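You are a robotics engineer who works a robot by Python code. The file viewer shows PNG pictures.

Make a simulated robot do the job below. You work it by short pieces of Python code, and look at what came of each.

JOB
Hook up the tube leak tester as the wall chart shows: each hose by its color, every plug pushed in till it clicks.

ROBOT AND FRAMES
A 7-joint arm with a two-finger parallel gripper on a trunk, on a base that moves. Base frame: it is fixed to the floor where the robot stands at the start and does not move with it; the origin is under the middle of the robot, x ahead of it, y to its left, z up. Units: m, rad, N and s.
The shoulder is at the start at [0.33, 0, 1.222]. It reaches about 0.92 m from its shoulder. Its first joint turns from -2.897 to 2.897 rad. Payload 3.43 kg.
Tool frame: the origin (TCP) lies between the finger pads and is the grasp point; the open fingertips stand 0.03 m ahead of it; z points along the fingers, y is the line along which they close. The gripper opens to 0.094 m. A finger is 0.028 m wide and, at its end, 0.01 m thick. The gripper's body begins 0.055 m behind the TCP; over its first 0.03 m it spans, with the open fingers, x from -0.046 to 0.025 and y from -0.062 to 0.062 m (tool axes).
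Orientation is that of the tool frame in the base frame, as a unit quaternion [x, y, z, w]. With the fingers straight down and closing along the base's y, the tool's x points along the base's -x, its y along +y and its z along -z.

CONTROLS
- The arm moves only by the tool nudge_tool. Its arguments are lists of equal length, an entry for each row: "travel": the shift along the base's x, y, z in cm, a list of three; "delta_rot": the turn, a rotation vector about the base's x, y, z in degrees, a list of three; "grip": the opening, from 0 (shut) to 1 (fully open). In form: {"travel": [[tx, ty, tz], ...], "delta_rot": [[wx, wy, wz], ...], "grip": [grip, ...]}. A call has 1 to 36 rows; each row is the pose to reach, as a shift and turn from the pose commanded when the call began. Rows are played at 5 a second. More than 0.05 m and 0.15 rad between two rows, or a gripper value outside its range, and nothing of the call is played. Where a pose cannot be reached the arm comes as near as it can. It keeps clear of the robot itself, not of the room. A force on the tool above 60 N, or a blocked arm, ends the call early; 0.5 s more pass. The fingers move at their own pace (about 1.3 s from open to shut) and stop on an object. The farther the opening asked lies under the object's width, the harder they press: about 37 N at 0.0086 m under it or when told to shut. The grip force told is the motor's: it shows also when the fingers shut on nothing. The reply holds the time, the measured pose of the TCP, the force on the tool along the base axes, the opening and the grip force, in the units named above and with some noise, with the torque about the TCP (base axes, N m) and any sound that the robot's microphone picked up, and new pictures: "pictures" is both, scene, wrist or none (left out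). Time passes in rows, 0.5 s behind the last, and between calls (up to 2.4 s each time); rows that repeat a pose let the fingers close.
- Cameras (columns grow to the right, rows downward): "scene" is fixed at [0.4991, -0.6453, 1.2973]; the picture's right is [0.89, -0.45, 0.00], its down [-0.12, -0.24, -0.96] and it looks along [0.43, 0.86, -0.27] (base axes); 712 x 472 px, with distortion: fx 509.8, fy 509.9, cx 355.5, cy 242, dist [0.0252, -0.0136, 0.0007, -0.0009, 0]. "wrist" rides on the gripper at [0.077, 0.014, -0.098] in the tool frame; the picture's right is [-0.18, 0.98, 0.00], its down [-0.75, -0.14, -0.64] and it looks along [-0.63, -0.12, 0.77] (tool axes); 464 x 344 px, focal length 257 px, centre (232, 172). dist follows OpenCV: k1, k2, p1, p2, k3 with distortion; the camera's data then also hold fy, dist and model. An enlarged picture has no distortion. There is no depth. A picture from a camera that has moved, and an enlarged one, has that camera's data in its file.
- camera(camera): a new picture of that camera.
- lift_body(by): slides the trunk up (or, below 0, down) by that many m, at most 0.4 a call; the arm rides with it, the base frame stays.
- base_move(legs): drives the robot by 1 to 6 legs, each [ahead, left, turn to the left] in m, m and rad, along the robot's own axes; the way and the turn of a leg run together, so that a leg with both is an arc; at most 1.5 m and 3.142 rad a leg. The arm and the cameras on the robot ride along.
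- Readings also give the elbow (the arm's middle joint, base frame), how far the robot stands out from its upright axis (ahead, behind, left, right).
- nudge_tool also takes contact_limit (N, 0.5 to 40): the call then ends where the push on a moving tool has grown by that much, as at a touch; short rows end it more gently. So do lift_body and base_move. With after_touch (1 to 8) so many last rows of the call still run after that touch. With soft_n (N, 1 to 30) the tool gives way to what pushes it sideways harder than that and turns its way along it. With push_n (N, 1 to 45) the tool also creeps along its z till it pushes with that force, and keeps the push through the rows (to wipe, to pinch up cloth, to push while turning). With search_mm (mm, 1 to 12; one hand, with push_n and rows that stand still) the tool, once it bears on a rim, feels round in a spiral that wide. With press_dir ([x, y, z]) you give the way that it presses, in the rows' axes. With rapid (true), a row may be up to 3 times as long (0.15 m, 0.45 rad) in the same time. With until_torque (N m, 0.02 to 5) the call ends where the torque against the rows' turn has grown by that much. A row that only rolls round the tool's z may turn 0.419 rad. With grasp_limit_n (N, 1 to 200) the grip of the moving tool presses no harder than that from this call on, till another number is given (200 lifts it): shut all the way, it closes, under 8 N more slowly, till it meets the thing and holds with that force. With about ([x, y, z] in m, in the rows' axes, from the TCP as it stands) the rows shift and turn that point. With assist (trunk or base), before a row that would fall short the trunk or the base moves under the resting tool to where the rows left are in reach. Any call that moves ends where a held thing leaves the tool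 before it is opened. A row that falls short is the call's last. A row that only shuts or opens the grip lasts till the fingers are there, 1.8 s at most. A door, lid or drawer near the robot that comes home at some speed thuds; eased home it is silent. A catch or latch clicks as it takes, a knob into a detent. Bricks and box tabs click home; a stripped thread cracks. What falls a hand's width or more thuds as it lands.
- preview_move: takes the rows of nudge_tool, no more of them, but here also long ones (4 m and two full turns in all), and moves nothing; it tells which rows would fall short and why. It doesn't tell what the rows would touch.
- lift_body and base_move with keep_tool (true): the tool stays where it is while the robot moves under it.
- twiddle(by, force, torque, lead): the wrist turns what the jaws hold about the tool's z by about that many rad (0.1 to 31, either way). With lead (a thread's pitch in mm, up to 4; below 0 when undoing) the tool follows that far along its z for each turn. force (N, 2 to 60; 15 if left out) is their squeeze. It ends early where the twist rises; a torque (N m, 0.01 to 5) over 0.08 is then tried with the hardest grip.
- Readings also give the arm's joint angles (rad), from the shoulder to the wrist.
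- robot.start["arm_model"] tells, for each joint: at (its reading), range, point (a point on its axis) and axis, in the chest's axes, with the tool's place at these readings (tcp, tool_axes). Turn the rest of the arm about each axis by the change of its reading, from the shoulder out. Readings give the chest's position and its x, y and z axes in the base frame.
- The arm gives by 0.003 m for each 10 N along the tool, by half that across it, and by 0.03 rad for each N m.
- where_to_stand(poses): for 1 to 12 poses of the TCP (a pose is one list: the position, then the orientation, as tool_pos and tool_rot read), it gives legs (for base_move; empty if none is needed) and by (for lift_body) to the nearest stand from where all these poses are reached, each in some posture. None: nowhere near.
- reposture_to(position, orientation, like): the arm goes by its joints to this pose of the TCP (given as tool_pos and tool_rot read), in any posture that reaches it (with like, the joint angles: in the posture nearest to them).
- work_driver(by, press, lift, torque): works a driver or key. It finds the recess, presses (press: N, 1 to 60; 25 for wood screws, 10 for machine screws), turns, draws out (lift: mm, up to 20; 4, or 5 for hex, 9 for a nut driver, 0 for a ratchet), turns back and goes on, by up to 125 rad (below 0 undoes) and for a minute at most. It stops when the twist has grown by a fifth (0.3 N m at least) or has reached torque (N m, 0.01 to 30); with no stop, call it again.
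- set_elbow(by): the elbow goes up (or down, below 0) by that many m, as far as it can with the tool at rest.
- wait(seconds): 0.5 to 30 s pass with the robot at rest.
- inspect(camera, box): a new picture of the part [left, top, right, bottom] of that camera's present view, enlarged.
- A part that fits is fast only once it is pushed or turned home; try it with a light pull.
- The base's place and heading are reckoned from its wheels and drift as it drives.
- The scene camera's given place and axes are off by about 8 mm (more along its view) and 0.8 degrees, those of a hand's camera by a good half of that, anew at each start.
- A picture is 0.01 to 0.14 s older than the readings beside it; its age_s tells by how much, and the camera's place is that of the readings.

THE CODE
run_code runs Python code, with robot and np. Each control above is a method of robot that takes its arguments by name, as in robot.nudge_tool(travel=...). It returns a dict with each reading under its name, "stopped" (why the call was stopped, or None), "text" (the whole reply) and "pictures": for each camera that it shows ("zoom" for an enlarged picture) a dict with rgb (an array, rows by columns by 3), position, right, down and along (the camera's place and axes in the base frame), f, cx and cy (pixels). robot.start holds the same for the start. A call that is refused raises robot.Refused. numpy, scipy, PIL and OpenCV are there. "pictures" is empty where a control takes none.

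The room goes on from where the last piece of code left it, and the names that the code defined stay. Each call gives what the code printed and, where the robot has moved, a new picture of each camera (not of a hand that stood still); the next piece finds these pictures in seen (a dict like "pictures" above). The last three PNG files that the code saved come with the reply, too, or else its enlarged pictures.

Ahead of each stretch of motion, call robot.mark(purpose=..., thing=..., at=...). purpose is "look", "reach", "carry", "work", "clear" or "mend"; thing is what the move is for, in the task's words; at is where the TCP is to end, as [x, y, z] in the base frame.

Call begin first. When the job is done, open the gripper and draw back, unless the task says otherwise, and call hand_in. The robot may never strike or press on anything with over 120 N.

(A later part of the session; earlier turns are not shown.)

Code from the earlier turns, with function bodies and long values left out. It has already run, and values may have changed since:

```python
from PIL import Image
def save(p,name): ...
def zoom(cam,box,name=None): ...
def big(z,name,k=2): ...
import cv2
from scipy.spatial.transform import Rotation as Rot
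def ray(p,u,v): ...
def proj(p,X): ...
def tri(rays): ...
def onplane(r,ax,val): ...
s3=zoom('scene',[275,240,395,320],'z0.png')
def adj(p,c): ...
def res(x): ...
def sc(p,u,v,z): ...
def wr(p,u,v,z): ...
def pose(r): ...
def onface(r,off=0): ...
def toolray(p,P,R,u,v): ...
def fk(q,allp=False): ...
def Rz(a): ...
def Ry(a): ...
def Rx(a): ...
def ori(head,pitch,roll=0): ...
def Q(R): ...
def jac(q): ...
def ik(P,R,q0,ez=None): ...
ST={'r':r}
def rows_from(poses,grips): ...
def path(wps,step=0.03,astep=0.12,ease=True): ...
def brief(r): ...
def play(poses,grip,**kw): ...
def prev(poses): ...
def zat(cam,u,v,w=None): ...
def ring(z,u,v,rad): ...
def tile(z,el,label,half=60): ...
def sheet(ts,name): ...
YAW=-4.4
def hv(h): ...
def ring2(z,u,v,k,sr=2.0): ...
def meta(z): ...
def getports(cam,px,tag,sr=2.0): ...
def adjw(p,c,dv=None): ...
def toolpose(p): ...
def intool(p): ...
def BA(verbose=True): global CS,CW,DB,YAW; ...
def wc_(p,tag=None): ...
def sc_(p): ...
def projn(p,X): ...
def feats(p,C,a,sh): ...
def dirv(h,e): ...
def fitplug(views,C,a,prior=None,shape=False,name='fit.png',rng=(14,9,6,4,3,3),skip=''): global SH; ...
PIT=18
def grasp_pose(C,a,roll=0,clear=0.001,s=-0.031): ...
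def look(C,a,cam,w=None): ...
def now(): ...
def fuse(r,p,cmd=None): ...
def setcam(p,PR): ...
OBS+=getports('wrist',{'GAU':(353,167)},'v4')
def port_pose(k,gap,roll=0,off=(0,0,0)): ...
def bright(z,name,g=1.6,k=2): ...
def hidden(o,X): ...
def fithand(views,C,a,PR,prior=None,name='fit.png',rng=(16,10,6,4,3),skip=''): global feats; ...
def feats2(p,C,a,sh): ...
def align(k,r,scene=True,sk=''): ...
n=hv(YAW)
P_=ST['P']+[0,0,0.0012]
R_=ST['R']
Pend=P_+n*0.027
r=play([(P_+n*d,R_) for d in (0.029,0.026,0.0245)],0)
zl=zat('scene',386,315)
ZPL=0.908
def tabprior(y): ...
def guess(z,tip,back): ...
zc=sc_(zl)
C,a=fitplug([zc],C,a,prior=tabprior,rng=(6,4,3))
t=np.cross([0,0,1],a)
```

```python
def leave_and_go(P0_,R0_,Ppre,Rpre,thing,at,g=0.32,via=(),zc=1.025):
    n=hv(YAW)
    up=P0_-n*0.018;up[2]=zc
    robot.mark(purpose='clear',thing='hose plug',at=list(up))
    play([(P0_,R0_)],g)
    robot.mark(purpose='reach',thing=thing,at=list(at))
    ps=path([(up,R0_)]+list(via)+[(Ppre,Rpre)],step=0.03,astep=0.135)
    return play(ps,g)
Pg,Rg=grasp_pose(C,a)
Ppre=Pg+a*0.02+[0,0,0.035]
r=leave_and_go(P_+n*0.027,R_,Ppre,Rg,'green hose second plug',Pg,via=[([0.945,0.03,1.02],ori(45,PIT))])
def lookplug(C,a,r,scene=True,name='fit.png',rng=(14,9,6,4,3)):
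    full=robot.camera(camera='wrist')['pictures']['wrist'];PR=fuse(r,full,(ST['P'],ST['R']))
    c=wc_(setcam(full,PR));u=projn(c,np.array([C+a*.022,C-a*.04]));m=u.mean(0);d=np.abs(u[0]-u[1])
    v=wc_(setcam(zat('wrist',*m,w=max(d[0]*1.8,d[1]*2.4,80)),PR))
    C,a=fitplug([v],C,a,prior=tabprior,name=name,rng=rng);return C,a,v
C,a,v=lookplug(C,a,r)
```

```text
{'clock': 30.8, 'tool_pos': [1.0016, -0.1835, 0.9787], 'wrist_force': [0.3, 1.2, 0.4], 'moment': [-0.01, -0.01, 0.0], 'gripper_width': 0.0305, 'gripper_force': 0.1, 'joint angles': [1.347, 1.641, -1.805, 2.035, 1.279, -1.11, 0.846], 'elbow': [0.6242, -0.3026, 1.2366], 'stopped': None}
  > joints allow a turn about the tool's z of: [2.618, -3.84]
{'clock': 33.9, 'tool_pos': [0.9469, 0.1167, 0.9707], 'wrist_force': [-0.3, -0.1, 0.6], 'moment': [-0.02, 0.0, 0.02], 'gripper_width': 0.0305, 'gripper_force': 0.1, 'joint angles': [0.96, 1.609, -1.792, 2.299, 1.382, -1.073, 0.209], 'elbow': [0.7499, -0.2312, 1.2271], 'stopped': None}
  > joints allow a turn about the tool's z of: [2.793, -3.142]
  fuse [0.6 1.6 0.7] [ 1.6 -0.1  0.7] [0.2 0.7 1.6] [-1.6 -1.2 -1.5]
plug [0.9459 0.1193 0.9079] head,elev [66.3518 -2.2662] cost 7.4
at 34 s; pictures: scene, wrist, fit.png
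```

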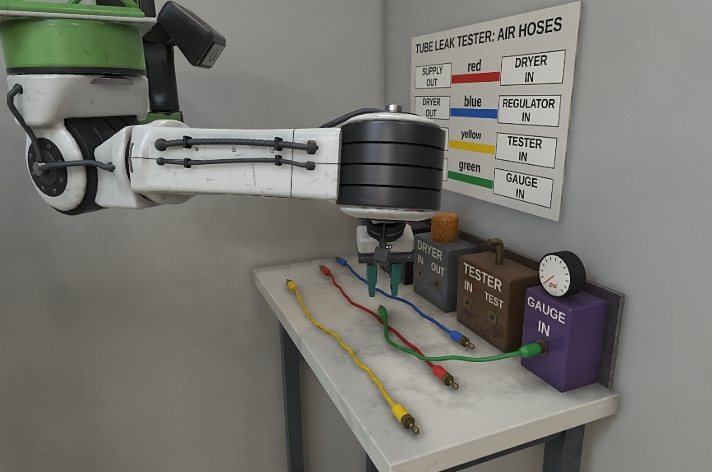

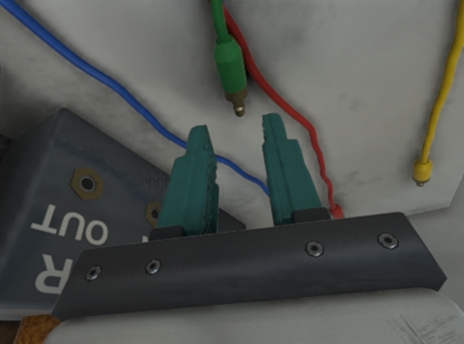

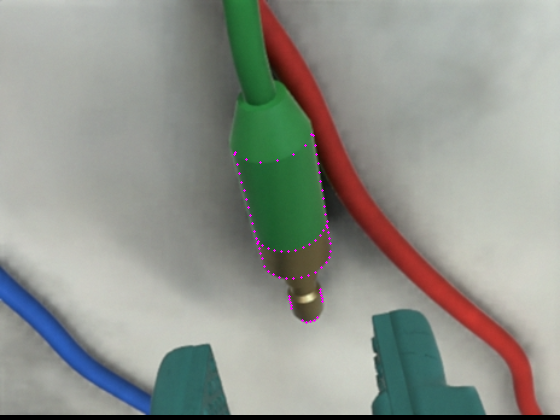

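```python
def topdown(v,C,a,z=0.903,half=0.06,name='top.png',marks=()):
    h=np.degrees(np.arctan2(a[1],a[0]));a=hv(h);t=hv(h+90);N=600;k=N/2/half
    jj,ii=np.meshgrid(np.arange(N),np.arange(N));X=C+a*((N/2-ii)/k-0.015)[...,None]+t*((N/2-jj)/k)[...,None];X[...,2]=z
    u=projn(v,X.reshape(-1,3)).reshape(N,N,2).astype(np.float32)
    im=cv2.remap(np.clip(v['rgb']*1.5,0,255).astype(np.uint8),u[...,0],u[...,1],cv2.INTER_CUBIC)
    for s in np.arange(-.1,.1,.01):
        for l in np.arange(-.1,.1,.01):cv2.circle(im,(int(N/2-l*k),int(N/2-(s+.015)*k)),3 if abs(s)+abs(l)<1e-6 else 1,(0,0,0),-1)
    Image.fromarray(im).save(name)
full=robot.camera(camera='wrist')['pictures']['wrist'];PR=fuse(r,full)
v=wc_(setcam(zat('wrist',240,70,190),PR));C,a=fitplug([v],C,a,prior=tabprior);topdown(v,C,a)
o=getports('wrist',{'DRY_OUT':(87,184)},'v5')
for q in o:q['p']=setcam(q['p'],PR)
OBS+=o;dv=BA(False)
```

```text
fuse [-0.3  0.9 -0.2] [ 0.7 -0.8 -0.2] [-0.7 -0.1  0.8]
plug [0.9473 0.1207 0.908 ] head,elev [66.3781 -2.0403] cost 7.4
DRY_OUT 238.3 174.6 score 0.56 scale 0.994
cost 14.959240200655616 CS [ 0.0032  0.0015 -0.0017 -0.0038  0.0173 -0.0103] CW [-0.0043 -0.0028 -0.0071 -0.0002  0.0057  0.0035] sd [0.0004 0.0007 0.0005 0.002  0.0018 0.0014] DB [-0.0006  0.0001  0.0015] yaw -4.496362316200576 fo [ 0.0003 -0.0003] sd line [0.0022 0.0006 0.0009]
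v3 [ 0.0256  0.3861 -0.0083  0.3625  0.2376  0.4536]
v4 [-0.0777 -0.1797  0.2721 -0.2276 -0.0304 -0.085 ]
v5 [ 0.0335 -0.2112 -0.1141 -0.1112  0.0606 -0.1449]
at 34 s; pictures: fit.png, top.png, ports_wrist.png
```

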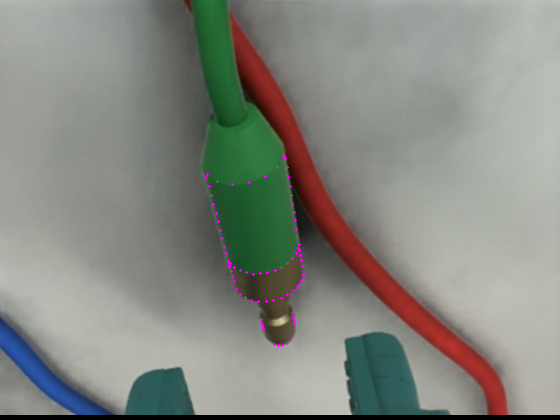

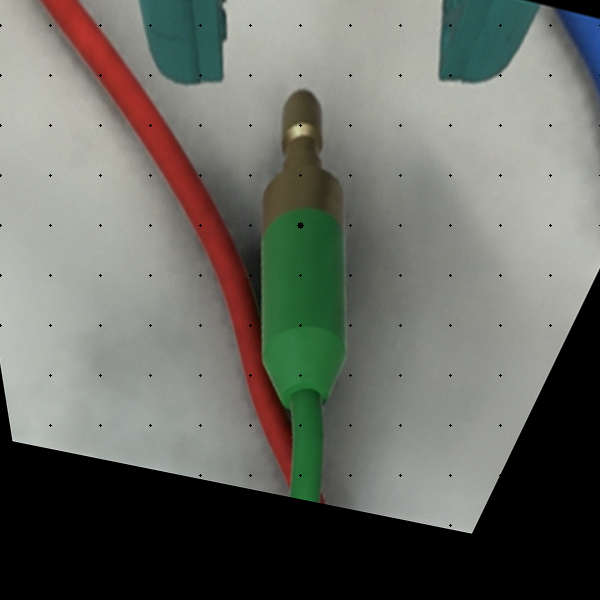

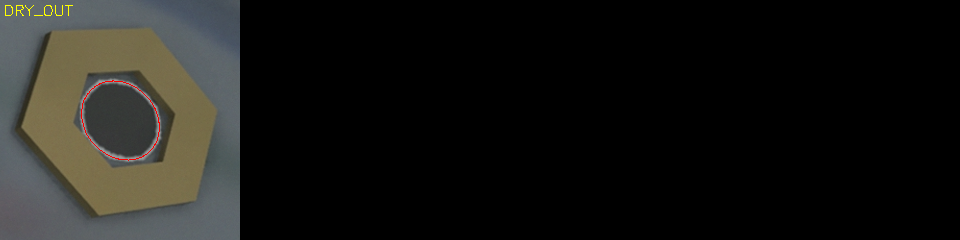

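```python
Pg,Rg=grasp_pose(C,a,clear=0.0);ah=a*[1,1,0]
robot.mark(purpose='reach',thing='green hose second plug',at=list(Pg))
ps=path([(Pg+ah*0.049+[0,0,0.014],Rg),(Pg+ah*0.046,Rg),(Pg,Rg)],step=0.006,ease=False)
r=play(ps,0.245,contact_limit=6)
bright(zat('wrist',240,120,190),'z0.png',1.8)
```

```text
{'clock': 38.6, 'tool_pos': [0.9352, 0.0964, 0.9327], 'wrist_force': [0.5, 2.4, 3.5], 'moment': [0.09, 0.08, -0.05], 'gripper_width': 0.0236, 'gripper_force': 0.1, 'joint angles': [1.014, 1.567, -1.892, 2.314, 1.285, -1.026, 0.192], 'elbow': [0.7323, -0.2474, 1.2076], 'stopped': None}
  > joints allow a turn about the tool's z of: [2.967, -3.316]
at 39 s; pictures: scene, wrist, z0.png
```

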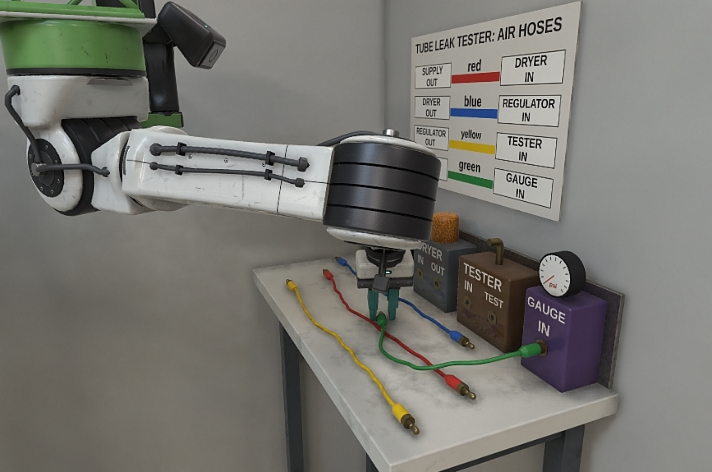

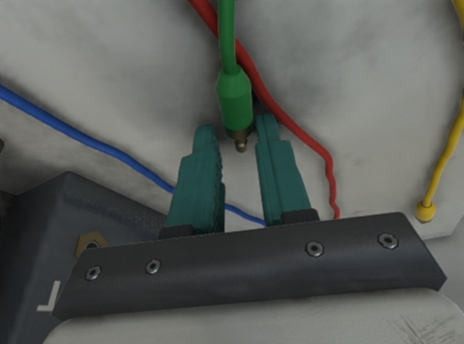

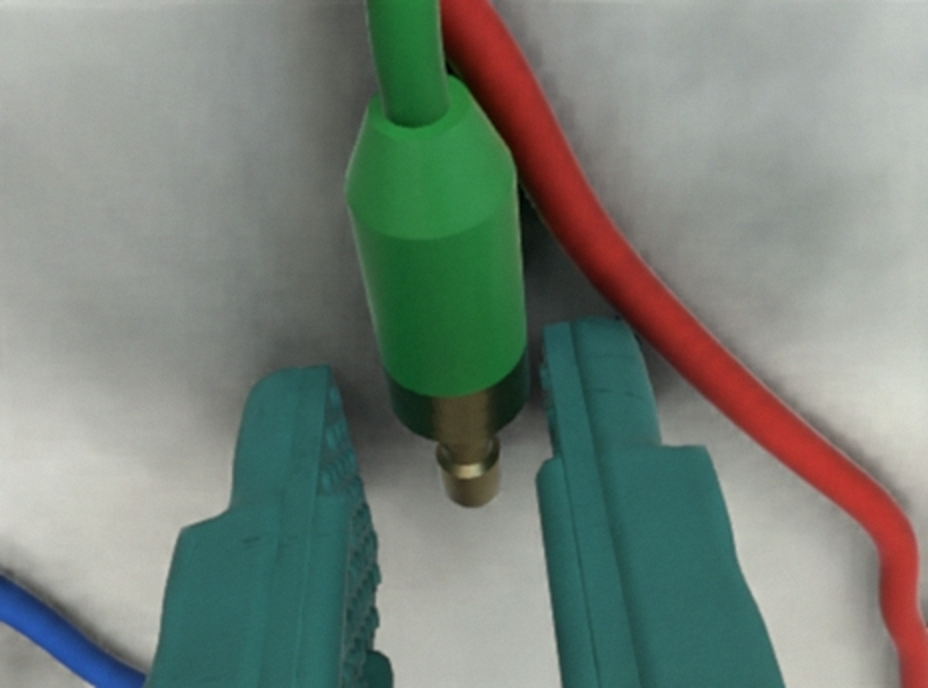

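```python
def fuse(r,p,cmd=None):
    A=np.array(r['chest axes']).T;f=fk(np.array(r['joint angles']))
    L=[pose(r),toolpose(p),(A@f[0]+r['chest position'],A@f[1])];w=[1,1,.8]
    P=np.average([l[0] for l in L],0,w);R=Rot.from_matrix([l[1] for l in L]).mean(w).as_matrix()
    print('  fuse',*[((l[0]-P)*1000).round(1) for l in L],'actual-cmd',((P-ST['P'])*1000).round(1),Rot.from_matrix(R@ST['R'].T).as_rotvec(degrees=True).round(2));return P,R
PR=fuse(r,seen['wrist']);v=wc_(setcam(zat('wrist',240,120,190),PR))
C,a=guess(v,(236,245),(208,52));C,a=fitplug([v],C,a,prior=tabprior);topdown(v,C,a)
print(grasp_pose(C,a)[0]-ST['P'])
```

```text
fuse [ 0.3  0.5 -0.5] [ 0.3 -1.2 -0.3] [-0.8  0.9  1. ] actual-cmd [-1.6 -0.1  0.2] [ 0.2  -0.06 -0.08]
len 0.05700149578050262
plug [0.931  0.0931 0.9083] head,elev [62.6807 -1.3936] cost 8.3
[-0.0179 -0.0269  0.001 ]
at 39 s; pictures: fit.png, top.png
```

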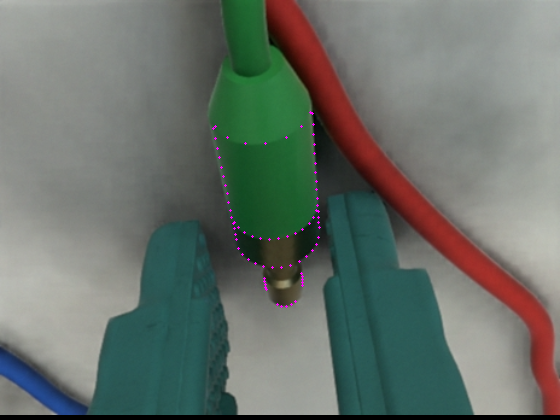

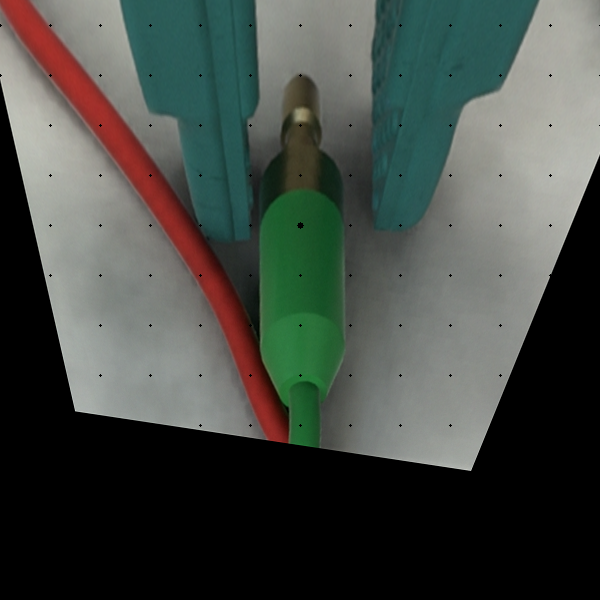

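```python
Pg,Rg=grasp_pose(C,a,clear=0.0068);h=np.degrees(np.arctan2(a[1],a[0]));tl=hv(h+90)
robot.mark(purpose='mend',thing='green hose second plug',at=list(Pg-tl*0.023))
ps=path([(ST['P']+[0,0,0.007],ST['R']),(Pg,Rg),(Pg-tl*0.023,Rg)],step=0.007,ease=False)
r=play(ps,0.245,contact_limit=8)
PR=fuse(r,robot.camera(camera='wrist')['pictures']['wrist']);v=wc_(setcam(zat('wrist',240,120,190),PR));bright(v,'z0.png',1.8)
```

```text
{'clock': 41.8, 'tool_pos': [0.9379, 0.0577, 0.9413], 'wrist_force': [0.0, 1.0, 0.3], 'moment': [0.03, 0.0, 0.02], 'gripper_width': 0.0235, 'gripper_force': 0.1, 'joint angles': [1.096, 1.599, -1.874, 2.311, 1.335, -1.018, 0.154], 'elbow': [0.7074, -0.2631, 1.2185], 'stopped': None}
  > joints allow a turn about the tool's z of: [2.967, -3.316]
  fuse [-0.7  0.  -0.3] [ 0.9 -0.7 -0.3] [-0.2  0.8  0.7] actual-cmd [-0.4 -0.9  1.7] [-0.01  0.03  0.21]
at 42 s; pictures: scene, wrist, z0.png
```

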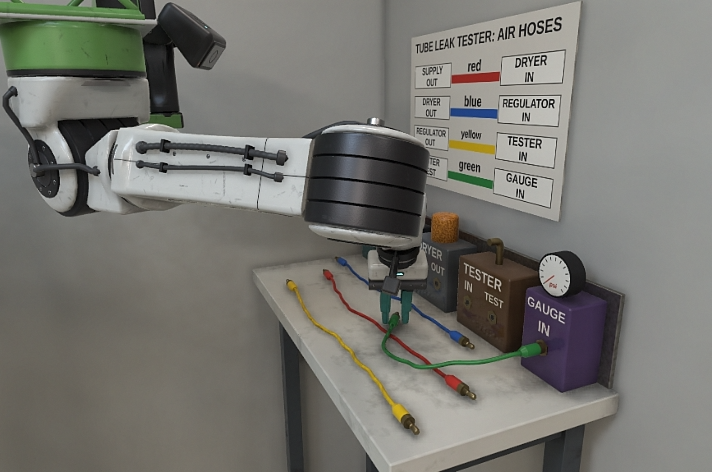

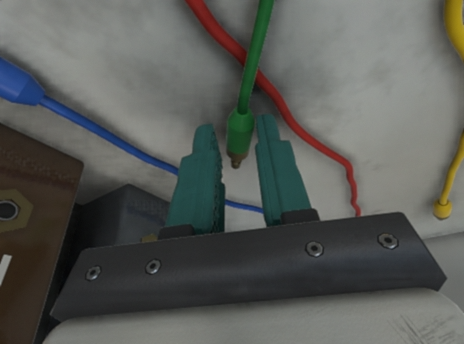

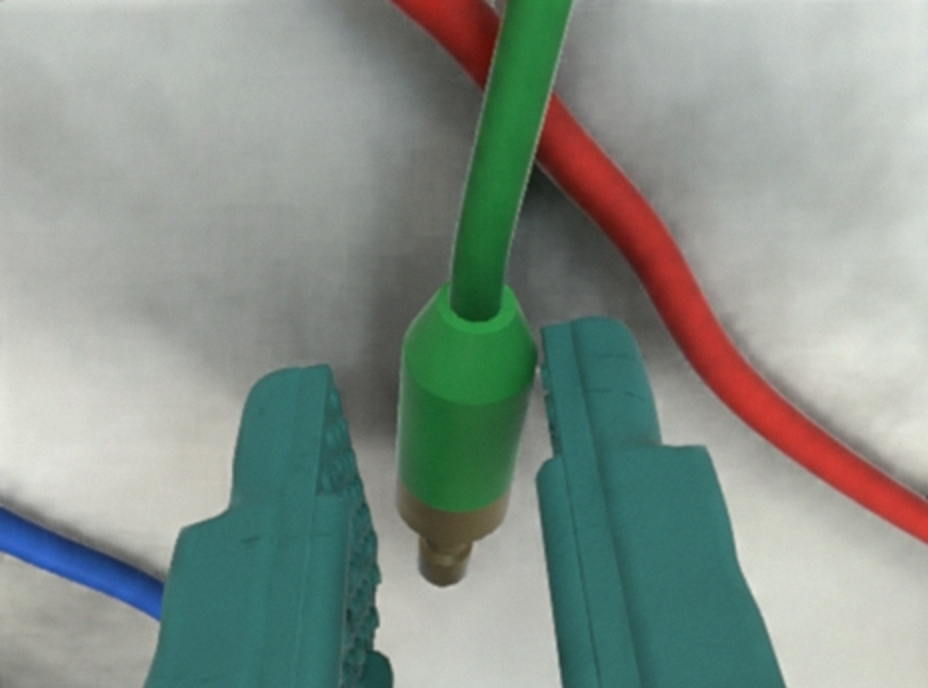

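```python
C,a=guess(v,(221,285),(239,152));C,a=fitplug([v],C,a,prior=tabprior);topdown(v,C,a)
Pg,Rg=grasp_pose(C,a,clear=0.0005);print(Pg-ST['P'])
assert np.linalg.norm(Pg-ST['P'])<0.016
robot.mark(purpose='reach',thing='green hose second plug',at=list(Pg))
r=play(path([(Pg,Rg)],step=0.005,astep=0.08,ease=False),0.245,contact_limit=6)
if not r['stopped']: r=play([(Pg,Rg)],0.0)
PR=fuse(r,robot.camera(camera='wrist')['pictures']['wrist'])
H={'C':PR[1].T@(C-PR[0]),'a':PR[1].T@a};print(H)
```

```text
len 0.054309302519713734
plug [0.9538 0.081  0.9075] head,elev [49.9959 -2.5358] cost 10.1
[-0.0026  0.0018 -0.0063]
{'clock': 42.9, 'tool_pos': [0.9352, 0.058, 0.9343], 'wrist_force': [-0.3, 0.3, 0.8], 'moment': [-0.01, -0.03, -0.02], 'gripper_width': 0.0235, 'gripper_force': 0.0, 'joint angles': [1.108, 1.548, -1.897, 2.347, 1.185, -1.07, 0.449], 'elbow': [0.7029, -0.2644, 1.1995], 'stopped': None}
  > joints allow a turn about the tool's z of: [2.967, -3.491]
{'clock': 43.9, 'tool_pos': [0.9361, 0.0582, 0.9346], 'wrist_force': [0.4, -0.2, -0.3], 'moment': [-0.04, 0.0, 0.01], 'gripper_width': 0.0145, 'gripper_force': 36.8, 'joint angles': [1.108, 1.55, -1.895, 2.347, 1.189, -1.07, 0.447], 'elbow': [0.7029, -0.2644, 1.1995], 'stopped': None}
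  > mean force: [-0.36, 0.09, 0.16]
  > joints allow a turn about the tool's z of: [2.967, -3.491]
  fuse [-0.4 -0.4 -0.1] [ 0.5  0.6 -0.6] [-0.2 -0.2  0.8] actual-cmd [ 0.  -1.8  1.1] [ 0.08  0.08 -0.14]
{'C': array([-0.0185,  0.0012,  0.0345]), 'a': array([-0.9364,  0.0023,  0.3509])}
at 44 s; pictures: scene, wrist, fit.png, top.png
```

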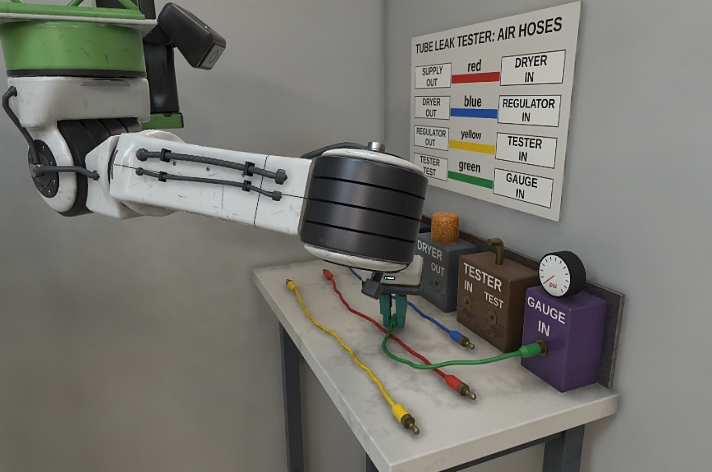

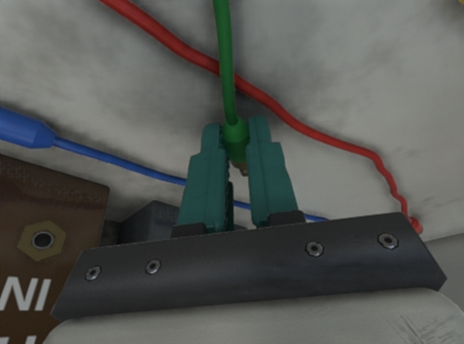

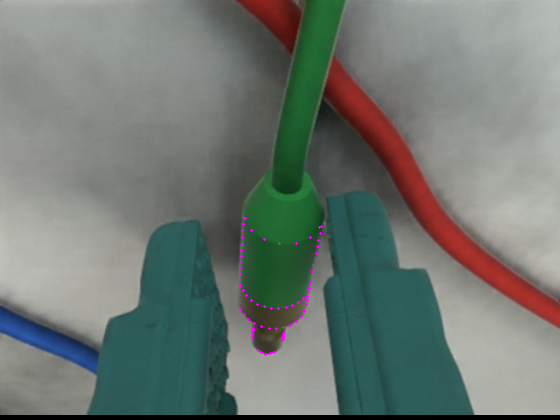

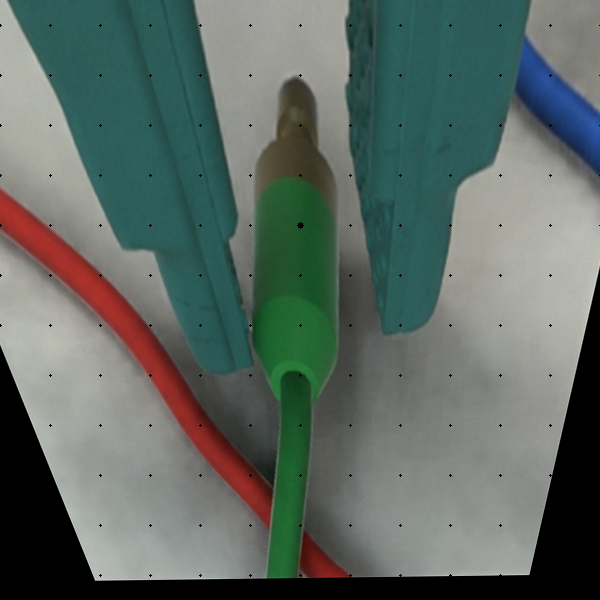

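```python
def addports(px,tag,PR):
    global dv
    o=getports('wrist',px,tag)
    for q in o:q['p']=setcam(q['p'],PR)
    OBS.extend([q for q in o if q['score']>0.3]);dv=BA(False)
addports({'TES_IN':(42,240)},'v6',PR)
def inhand(PR,name='fit.png'):
    P,R=PR;H['C'][1]=0;H['a'][1]=0
    zw=wc_(setcam(zat('wrist',238,150,120),PR))
    def prior(y):
        c=R.T@(y[:3]-P)-H['C'];b=R.T@dirv(*y[3:5])-H['a'];return np.r_[c/[.003,.0005,.001],b/[.05,.01,.05]]
    Cw,aw=fithand([zw],P+R@H['C'],R@H['a'],PR,prior,name=name);H['C']=R.T@(Cw-P);H['a']=R.T@aw;print('in tool',H)
inhand(PR)
Pp,Rp=port_pose('TES_TEST',0.007);print(Pp)
robot.mark(purpose='carry',thing='green hose second plug',at=list(Pp))
ps=path([(Pg+[0.003,-0.008,0.03],Rz(-6)@Rg),(Pp+[-0.015,0.02,0.002],Rz(8)@Rp),(Pp,Rp)],step=0.022)
r=play(ps,0)
```

```text
TES_IN 240.9 175.2 score 0.62 scale 0.984
cost 15.052633333051572 CS [ 0.0031  0.0013 -0.0016 -0.0038  0.0174 -0.0103] CW [-0.0043 -0.0028 -0.007  -0.0001  0.0057  0.0033] sd [0.0004 0.0007 0.0005 0.002  0.0018 0.0013] DB [-0.0005  0.      0.0016] yaw -4.49116650688377 fo [ 0.0003 -0.0003] sd line [0.0022 0.0006 0.0009]
v4 [-0.0777 -0.1693  0.2535 -0.2127 -0.0265 -0.0829]
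v5 [ 0.0257 -0.287  -0.1897 -0.1614  0.1117 -0.1909]
v6 [ 0.0242  0.0988  0.1062  0.0276 -0.0851  0.0729]
plug [0.9542 0.0795 0.9082] head,elev [49.64   -2.5455] cost 3.4
in tool {'C': array([-0.0179, -0.0001,  0.0336]), 'a': array([-0.9363, -0.0039,  0.351 ])}
[ 0.9836 -0.0693  0.9753]
{'clock': 46.3, 'tool_pos': [0.9805, -0.0695, 0.9747], 'wrist_force': [0.4, 0.1, -0.4], 'moment': [0.01, -0.06, 0.02], 'gripper_width': 0.0145, 'gripper_force': 36.9, 'joint angles': [1.264, 1.541, -1.799, 2.271, 1.061, -1.262, 1.176], 'elbow': [0.654, -0.2924, 1.2068], 'stopped': None}
  > joints allow a turn about the tool's z of: [2.269, -3.142]
at 46 s; pictures: scene, wrist, ports_wrist.png, fit.png
```

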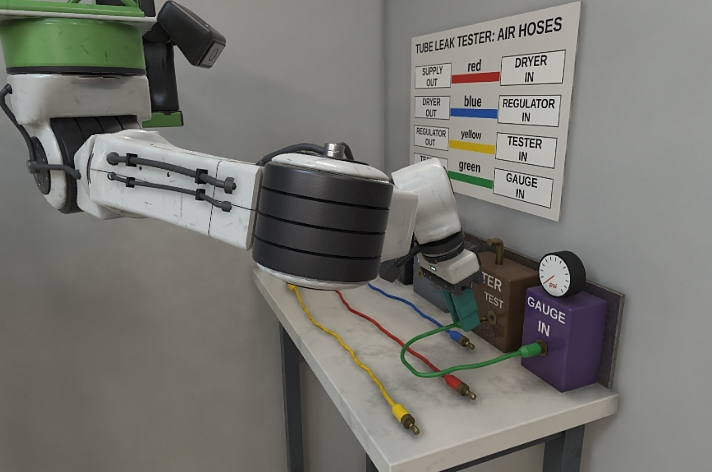

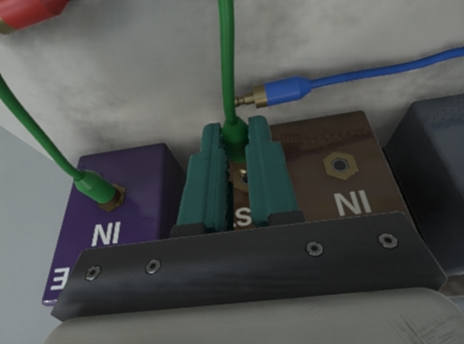

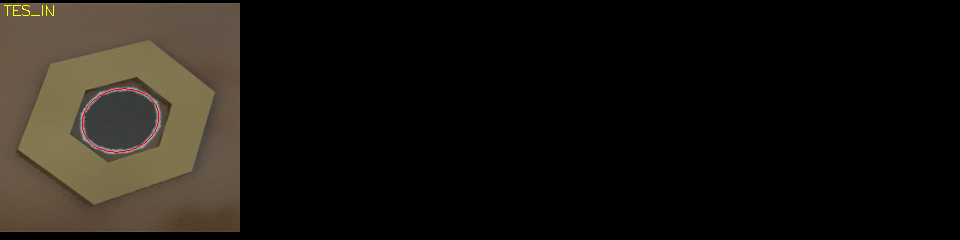

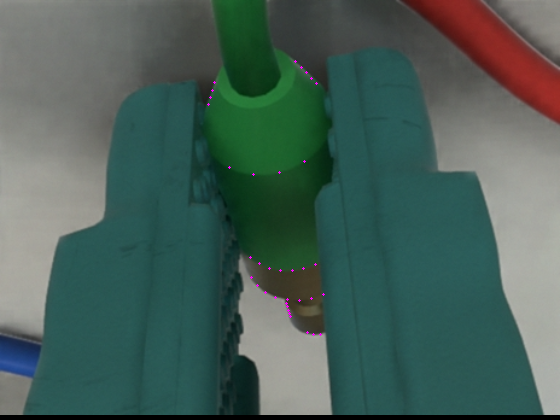

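```python
A=align('TES_TEST',r)
```

```text
fuse [-0.4  0.1 -0.5] [ 1.  -0.3 -0.4] [-0.7  0.3  1.1] actual-cmd [-2.6 -0.3 -0.1] [ 0.05 -0.21  0.06]
plug [ 1.0098 -0.0717  0.9499] head,elev [-4.1509  0.1303] cost 4.6
wrist only, in tool [-0.0181  0.      0.0339] [-0.9359  0.001   0.3523] tip [ 1.0297 -0.0732  0.95  ]
plug [ 1.0091 -0.0716  0.9504] head,elev [-4.1611 -0.0125] cost 7.7
both, in tool [-0.0176  0.0001  0.0332] [-0.935   0.0009  0.3546] tip [ 1.0291 -0.073   0.9504]
port px pred 269.8 287.0 found 266.4 285.3 0.20904527136047246 0.8678307921347626
port by wrist - map (mm) [-0.  -0.6 -0.5]
tip->port  wrist [ 9.2 -0.4 -0.3]  both/map [ 9.9  0.1 -0.3]  nominal [ 9.5  0.4 -0. ]
at 46 s; pictures: fit.png, port.png
```

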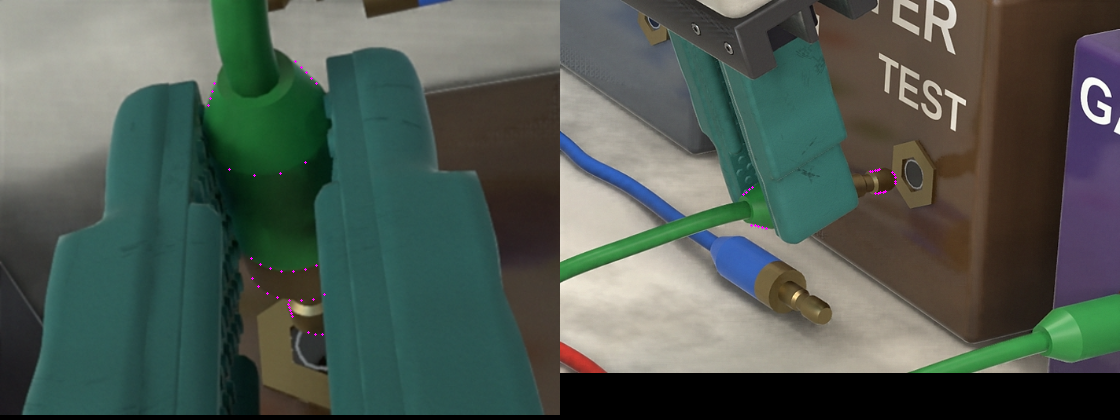

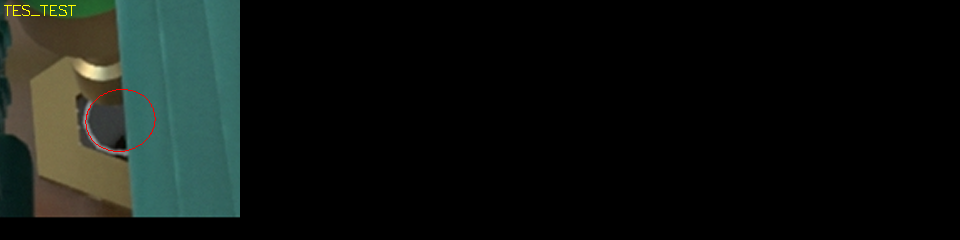

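```python
INS={}
def insert(thing,gap,dl=0,dz=0,over=0.005):
    n=hv(YAW);P_=ST['P']+hv(YAW+90)*dl+[0,0,dz];R_=ST['R'];D=gap+0.020;P0_=A['PR'][0]
    INS.update(P=P_+n*D,R=R_,P0=P0_,gap=gap,thing=thing)
    robot.mark(purpose='work',thing=thing,at=list(INS['P']))
    ds=np.r_[np.linspace(0.003,D-0.002,9),np.linspace(D,D+over,4)]
    r=play([(P_+n*d,R_) for d in ds],0,contact_limit=22)
    print('depth',(pose(r)[0]-P0_)@n-gap)
    if 'snap' in r['text'] or 'click' in r['text']: r=pull()
    return r
def pull():
    n=hv(YAW);r=play([(INS['P']+n*d,INS['R']) for d in(0.002,-0.001,-0.003)],0);print('depth at pull',(pose(r)[0]-INS['P0'])@n-INS['gap']);return r
r=insert('green hose plug into TESTER TEST',0.0095,0,-0.0003)
```

```text
{'clock': 49.1, 'tool_pos': [1.0097, -0.0714, 0.9762], 'wrist_force': [-19.0, 0.4, 1.1], 'moment': [0.03, 0.28, -0.07], 'gripper_width': 0.0145, 'gripper_force': 37.1, 'joint angles': [1.196, 1.553, -1.778, 2.161, 1.122, -1.244, 1.126], 'elbow': [0.6775, -0.2826, 1.2025], 'stopped': None}
  > joints allow a turn about the tool's z of: [2.443, -3.665]
  > heard: snap
depth 0.019340302320213117
{'clock': 50.1, 'tool_pos': [1.0094, -0.0712, 0.9757], 'wrist_force': [1.5, -0.3, -1.3], 'moment': [-0.03, -0.01, 0.01], 'gripper_width': 0.0145, 'gripper_force': 37.2, 'joint angles': [1.203, 1.548, -1.782, 2.171, 1.101, -1.244, 1.136], 'elbow': [0.673, -0.2839, 1.2069], 'stopped': None}
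  > joints allow a turn about the tool's z of: [2.443, -3.491]
depth at pull 0.01902556241544827
at 50 s; pictures: scene, wrist
```

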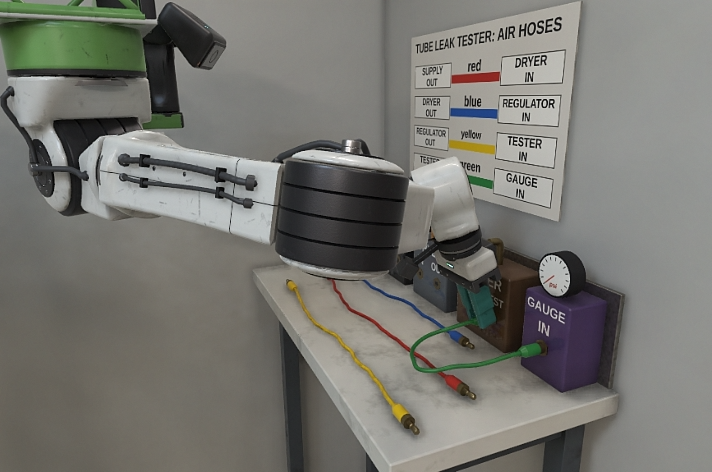

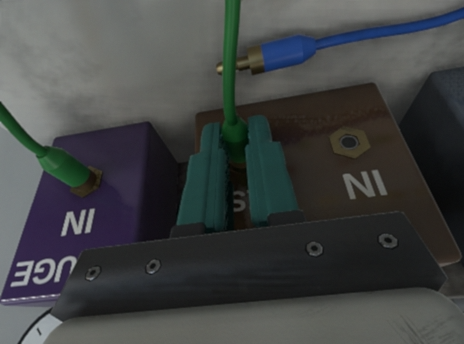

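```python
n=hv(YAW)
r=play([(INS['P']-n*0.005,INS['R'])],0);dep=(pose(r)[0]-INS['P0'])@n-INS['gap'];print(dep)
assert dep>0.017 and r['wrist_force'][0]>3.5
def pull():
    n=hv(YAW);F=-np.array(ST['r']['wrist_force'])@n;P=ST['P'].copy();INS['P']=P-n*F/2550;INS['R']=ST['R']
    r=play([(P-n*(F+6.5)/2550*t,ST['R']) for t in(.4,.75,1)],0);print('depth at pull',(pose(r)[0]-INS['P0'])@n-INS['gap']);return r
zc=sc_(s3);C,a=guess(zc,(360,103),(420,142));C,a=fitplug([zc],C,a,prior=tabprior,rng=(6,4,3))
Pg,Rg=grasp_pose(C,a)
r=leave_and_go(INS['P']-n*0.0025,INS['R'],Pg+[0,0,0.03],Rg,'blue hose plug',Pg,via=[([0.975,0.15,1.03],ori(35,PIT)),([1.005,0.385,1.005],ori(82,PIT))])
C,a,v=lookplug(C,a,r)
```

```text
{'clock': 50.5, 'tool_pos': [1.0106, -0.0715, 0.9745], 'wrist_force': [7.6, 1.4, -3.9], 'moment': [0.07, -0.06, 0.07], 'gripper_width': 0.0145, 'gripper_force': 36.8, 'joint angles': [1.206, 1.546, -1.782, 2.173, 1.098, -1.243, 1.136], 'elbow': [0.6747, -0.2865, 1.2068], 'stopped': None}
  > joints allow a turn about the tool's z of: [2.443, -3.491]
0.02024536933624655
len 0.0586442100833566
plug [1.009  0.4353 0.908 ] head,elev [88.7612 -0.0692] cost 6.0
{'clock': 51.2, 'tool_pos': [1.0093, -0.0717, 0.976], 'wrist_force': [-0.2, -0.5, -1.0], 'moment': [-0.03, 0.0, 0.0], 'gripper_width': 0.0306, 'gripper_force': 0.1, 'joint angles': [1.21, 1.546, -1.78, 2.176, 1.098, -1.241, 1.133], 'elbow': [0.6703, -0.2839, 1.2043], 'stopped': None}
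  > joints allow a turn about the tool's z of: [2.443, -3.491]
{'clock': 55.8, 'tool_pos': [1.0079, 0.4076, 0.9635], 'wrist_force': [-0.2, 0.7, 0.5], 'moment': [-0.01, 0.0, -0.02], 'gripper_width': 0.0306, 'gripper_force': 0.1, 'joint angles': [0.159, 1.518, -1.681, 1.644, 1.532, -1.152, -0.066], 'elbow': [0.8802, 0.0251, 1.1951], 'stopped': None}
  > joints allow a turn about the tool's z of: [3.142, -2.793]
  fuse [-0.1 -0.3  0.1] [0.8 0.7 0.7] [-0.9 -0.6 -1. ] actual-cmd [-0.4 -0.5 -0.7] [0.04 0.16 0.17]
plug [1.0095 0.4353 0.9078] head,elev [89.0044  0.2421] cost 5.9
at 56 s; pictures: scene, wrist, fit.png
```

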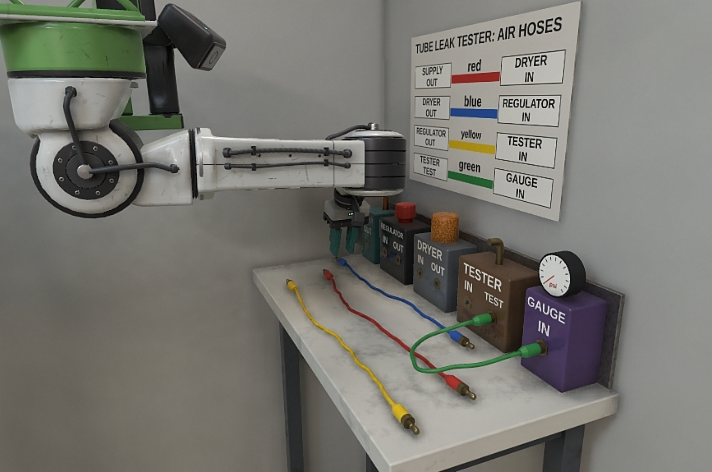

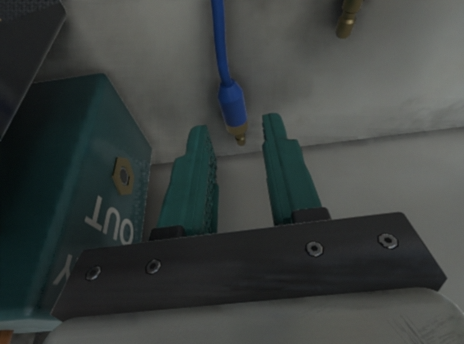

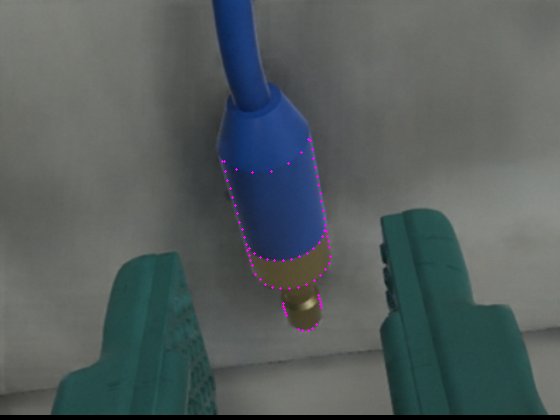

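```python
PR=fuse(r,seen['wrist']);addports({'SUP':(124,176)},'v7',PR)
def grab(C,a,thing,g=0.30,roll=0,clear=0.0008):
    global H,PR
    Pg,Rg=grasp_pose(C,a,clear=clear,roll=roll)
    robot.mark(purpose='reach',thing=thing,at=list(Pg))
    r=play(path([(Pg,Rg)],step=0.01),g,contact_limit=6)
    assert not r['stopped']
    r=play([(Pg,Rg)],0.0)
    assert 0.0135<r['gripper_width']<0.0155
    PR=fuse(r,robot.camera(camera='wrist')['pictures']['wrist'])
    H={'C':PR[1].T@(C-PR[0]),'a':PR[1].T@a};inhand(PR,'hand.png')
    return Pg,Rg
Pg,Rg=grab(C,a,'blue hose plug')
Pp,Rp=port_pose('REG_IN',0.007);print(Pp)
robot.mark(purpose='carry',thing='blue hose plug',at=list(Pp))
ps=path([(Pg+[-0.003,-0.003,0.025],Rz(-8)@Rg),([0.995,0.365,0.978],ori(20,PIT)),(Pp,Rp)],step=0.022)
r=play(ps,0)
```

```text
fuse [-0.1 -0.3  0.1] [0.8 0.7 0.7] [-0.9 -0.6 -1. ] actual-cmd [-0.4 -0.5 -0.7] [0.04 0.16 0.17]
SUP 232.8 175.5 score 0.24 scale 0.974
cost 15.052633333050663 CS [ 0.0031  0.0013 -0.0016 -0.0038  0.0174 -0.0103] CW [-0.0043 -0.0028 -0.007  -0.0001  0.0057  0.0033] sd [0.0004 0.0007 0.0005 0.002  0.0018 0.0013] DB [-0.0005  0.      0.0016] yaw -4.491166550490897 fo [ 0.0003 -0.0003] sd line [0.0022 0.0006 0.0009]
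v4 [-0.0777 -0.1693  0.2535 -0.2127 -0.0265 -0.0829]
v5 [ 0.0257 -0.287  -0.1897 -0.1614  0.1117 -0.1909]
v6 [ 0.0242  0.0988  0.1062  0.0276 -0.0851  0.0729]
{'clock': 57.6, 'tool_pos': [1.0078, 0.4092, 0.9349], 'wrist_force': [0.2, -0.8, 0.3], 'moment': [0.0, 0.01, 0.01], 'gripper_width': 0.0275, 'gripper_force': 0.0, 'joint angles': [0.15, 1.468, -1.709, 1.62, 1.487, -1.124, -0.077], 'elbow': [0.8769, 0.0303, 1.1788], 'stopped': None}
  > joints allow a turn about the tool's z of: [3.142, -2.793]
{'clock': 58.3, 'tool_pos': [1.008, 0.4084, 0.9337], 'wrist_force': [0.4, -0.5, 0.2], 'moment': [0.0, -0.04, -0.03], 'gripper_width': 0.0145, 'gripper_force': 37.1, 'joint angles': [0.154, 1.466, -1.709, 1.621, 1.485, -1.124, -0.077], 'elbow': [0.8797, 0.0282, 1.1787], 'stopped': None}
  > mean force: [0.37, -0.06, 0.18]
  > joints allow a turn about the tool's z of: [3.142, -2.793]
  fuse [-0.8  0.7  0.6] [ 0.8 -0.9 -0.3] [ 0.1  0.3 -0.3] actual-cmd [-0.2 -0.6 -0.8] [ 0.1   0.12 -0.18]
plug [1.0092 0.4341 0.9081] head,elev [89.0815  0.0737] cost 4.2
in tool {'C': array([-0.0173,  0.0001,  0.032 ]), 'a': array([-0.9509,  0.0045,  0.3095])}
[1.0163 0.3202 0.9752]
{'clock': 61.7, 'tool_pos': [1.0147, 0.3197, 0.9767], 'wrist_force': [0.5, -0.5, -0.7], 'moment': [0.02, 0.02, 0.01], 'gripper_width': 0.0147, 'gripper_force': 37.3, 'joint angles': [0.255, 1.515, -1.717, 1.881, 1.157, -1.499, 1.752], 'elbow': [0.8769, -0.0086, 1.1975], 'stopped': None}
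  > joints allow a turn about the tool's z of: [1.571, -4.887]
at 62 s; pictures: scene, wrist, ports_wrist.png, hand.png
```

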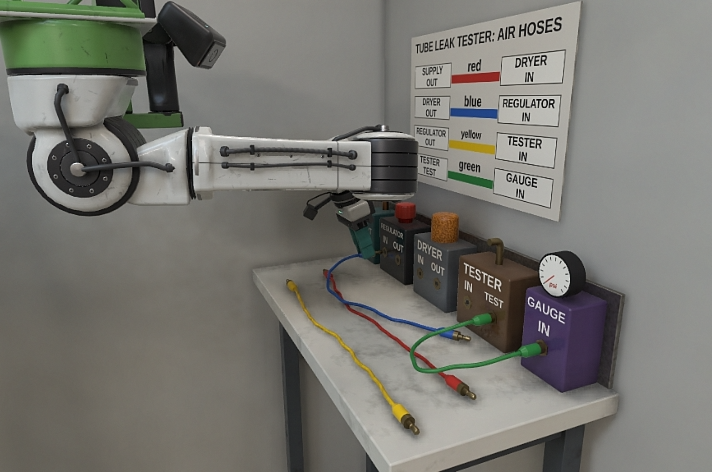

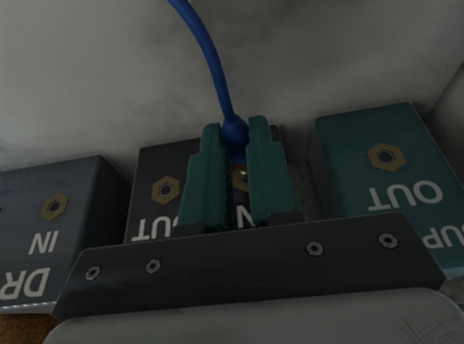

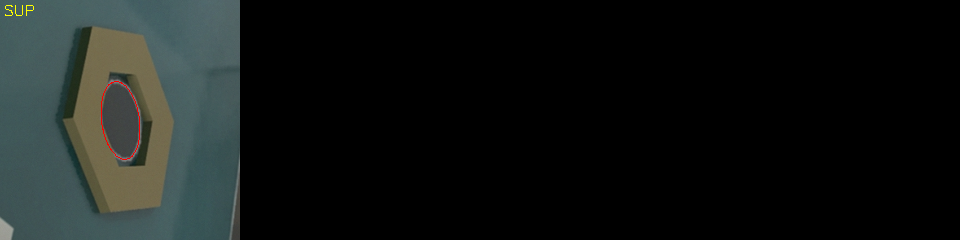

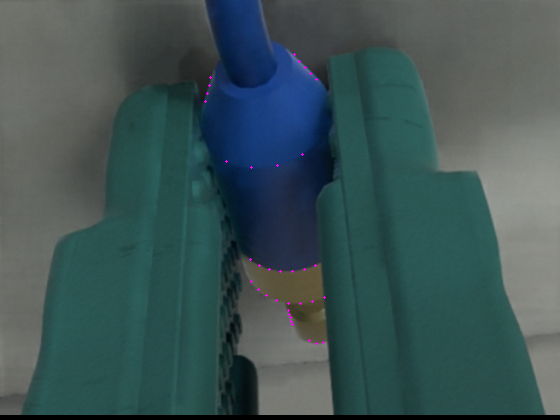

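```python
PR=fuse(r,seen['wrist']);addports({'SUP':(387,157),'REG_OUT':(166,190),'DRY_IN':(53,207)},'v8',PR)
A=align('REG_IN',r)
```

```text
fuse [-1.3 -1.1 -0.3] [1.  0.7 0.6] [ 0.4  0.4 -0.4] actual-cmd [-0.3  0.6  1.8] [ 0.15 -0.15 -0.23]
SUP 224.9 175.9 score 0.35 scale 0.962
REG_OUT 234.0 175.2 score 0.62 scale 0.977
DRY_IN 245.2 172.9 score 0.48 scale 0.996
cost 15.57445732104692 CS [ 0.0026  0.0007 -0.0014 -0.0039  0.0172 -0.0104] CW [-0.0042 -0.0029 -0.0071 -0.0005  0.0052  0.0035] sd [0.0003 0.0007 0.0005 0.0018 0.0014 0.001 ] DB [-0.0004  0.0002  0.0013] yaw -4.490478358550422 fo [ 0.0002 -0.0002] sd line [0.0014 0.0004 0.0008]
v5 [ 0.0073 -0.2662 -0.2049 -0.1585  0.1284 -0.1725]
v6 [ 0.0002  0.1389  0.0341  0.0326 -0.0257  0.1045]
v8 [-0.0548 -0.0917  0.175  -0.2295 -0.0795 -0.2844]
  fuse [-1.3 -1.1 -0.3] [1.  0.7 0.6] [ 0.4  0.4 -0.4] actual-cmd [-0.3  0.6  1.8] [ 0.15 -0.15 -0.23]
plug [1.0427 0.3187 0.9518] head,elev [-4.5118  0.2012] cost 5.0
wrist only, in tool [-0.0176  0.0001  0.0323] [-0.9512  0.0081  0.3084] tip [1.0626 0.3171 0.9519]
plug [1.043  0.3186 0.9516] head,elev [-4.3823  0.2492] cost 6.9
both, in tool [-0.0178  0.0001  0.0326] [-0.9515  0.0104  0.3076] tip [1.0629 0.3171 0.9517]
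port px pred 267.2 282.4 found 266.5 281.7 0.17682731235662183 0.9633897449355743
port by wrist - map (mm) [-0.  -0.1 -0.2]
tip->port  wrist [ 7.1 -0.5 -2.1]  both/map [ 6.8 -0.4 -1.7]  nominal [ 7.5 -0.2 -2. ]
at 62 s; pictures: ports_wrist.png, fit.png, port.png
```

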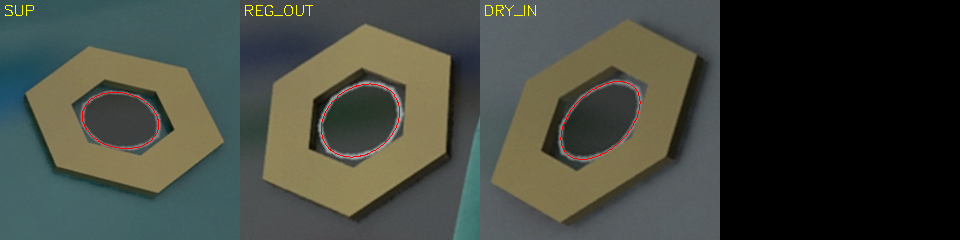

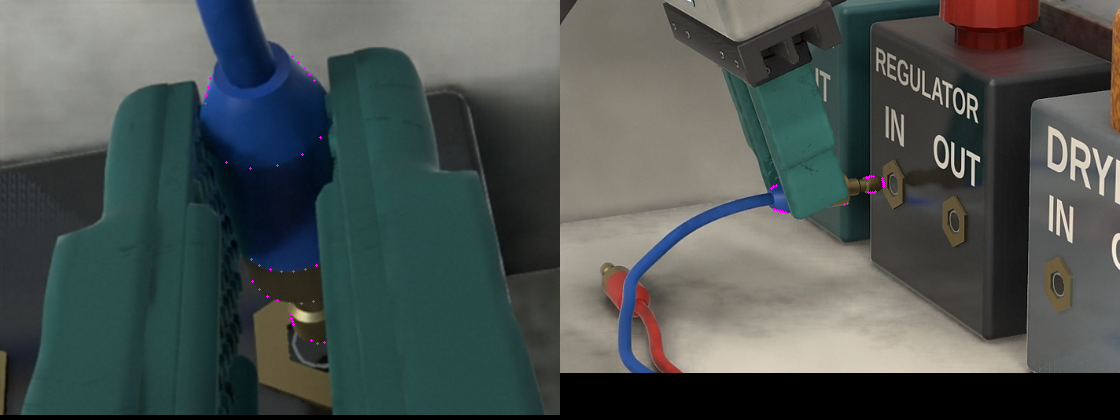

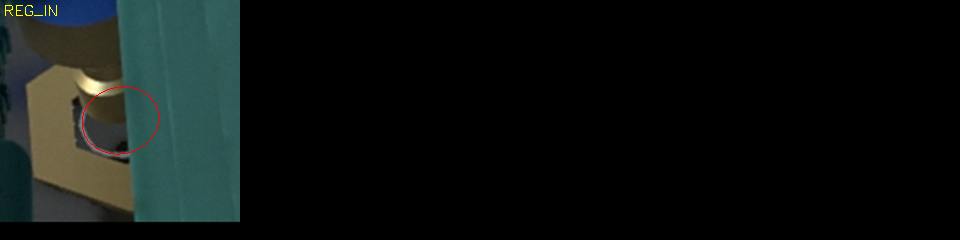

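```python
r=insert('blue hose plug into REGULATOR IN',0.007,-0.0003,-0.0014)
zl=zat('scene',335,280);bright(zl,'z0.png',1.3,1)
zm=zoom('scene',[300,250,510,400],'z1.png')
```

```text
{'clock': 64.7, 'tool_pos': [1.043, 0.3179, 0.9758], 'wrist_force': [-11.7, -0.9, 2.3], 'moment': [0.02, 0.15, -0.02], 'gripper_width': 0.0147, 'gripper_force': 36.8, 'joint angles': [0.241, 1.52, -1.716, 1.78, 1.18, -1.463, 1.669], 'elbow': [0.8746, -0.0029, 1.2002], 'stopped': None}
  > joints allow a turn about the tool's z of: [1.745, -4.712]
  > heard: snap
depth 0.02013770181119373
{'clock': 65.7, 'tool_pos': [1.0427, 0.3179, 0.9753], 'wrist_force': [5.9, 3.3, 0.6], 'moment': [0.07, -0.1, 0.12], 'gripper_width': 0.0147, 'gripper_force': 36.7, 'joint angles': [0.244, 1.517, -1.719, 1.794, 1.161, -1.464, 1.681], 'elbow': [0.8768, -0.0048, 1.1973], 'stopped': None}
  > joints allow a turn about the tool's z of: [1.745, -4.712]
depth at pull 0.019838622703609886
at 66 s; pictures: scene, wrist, z0.png, z1.png
```

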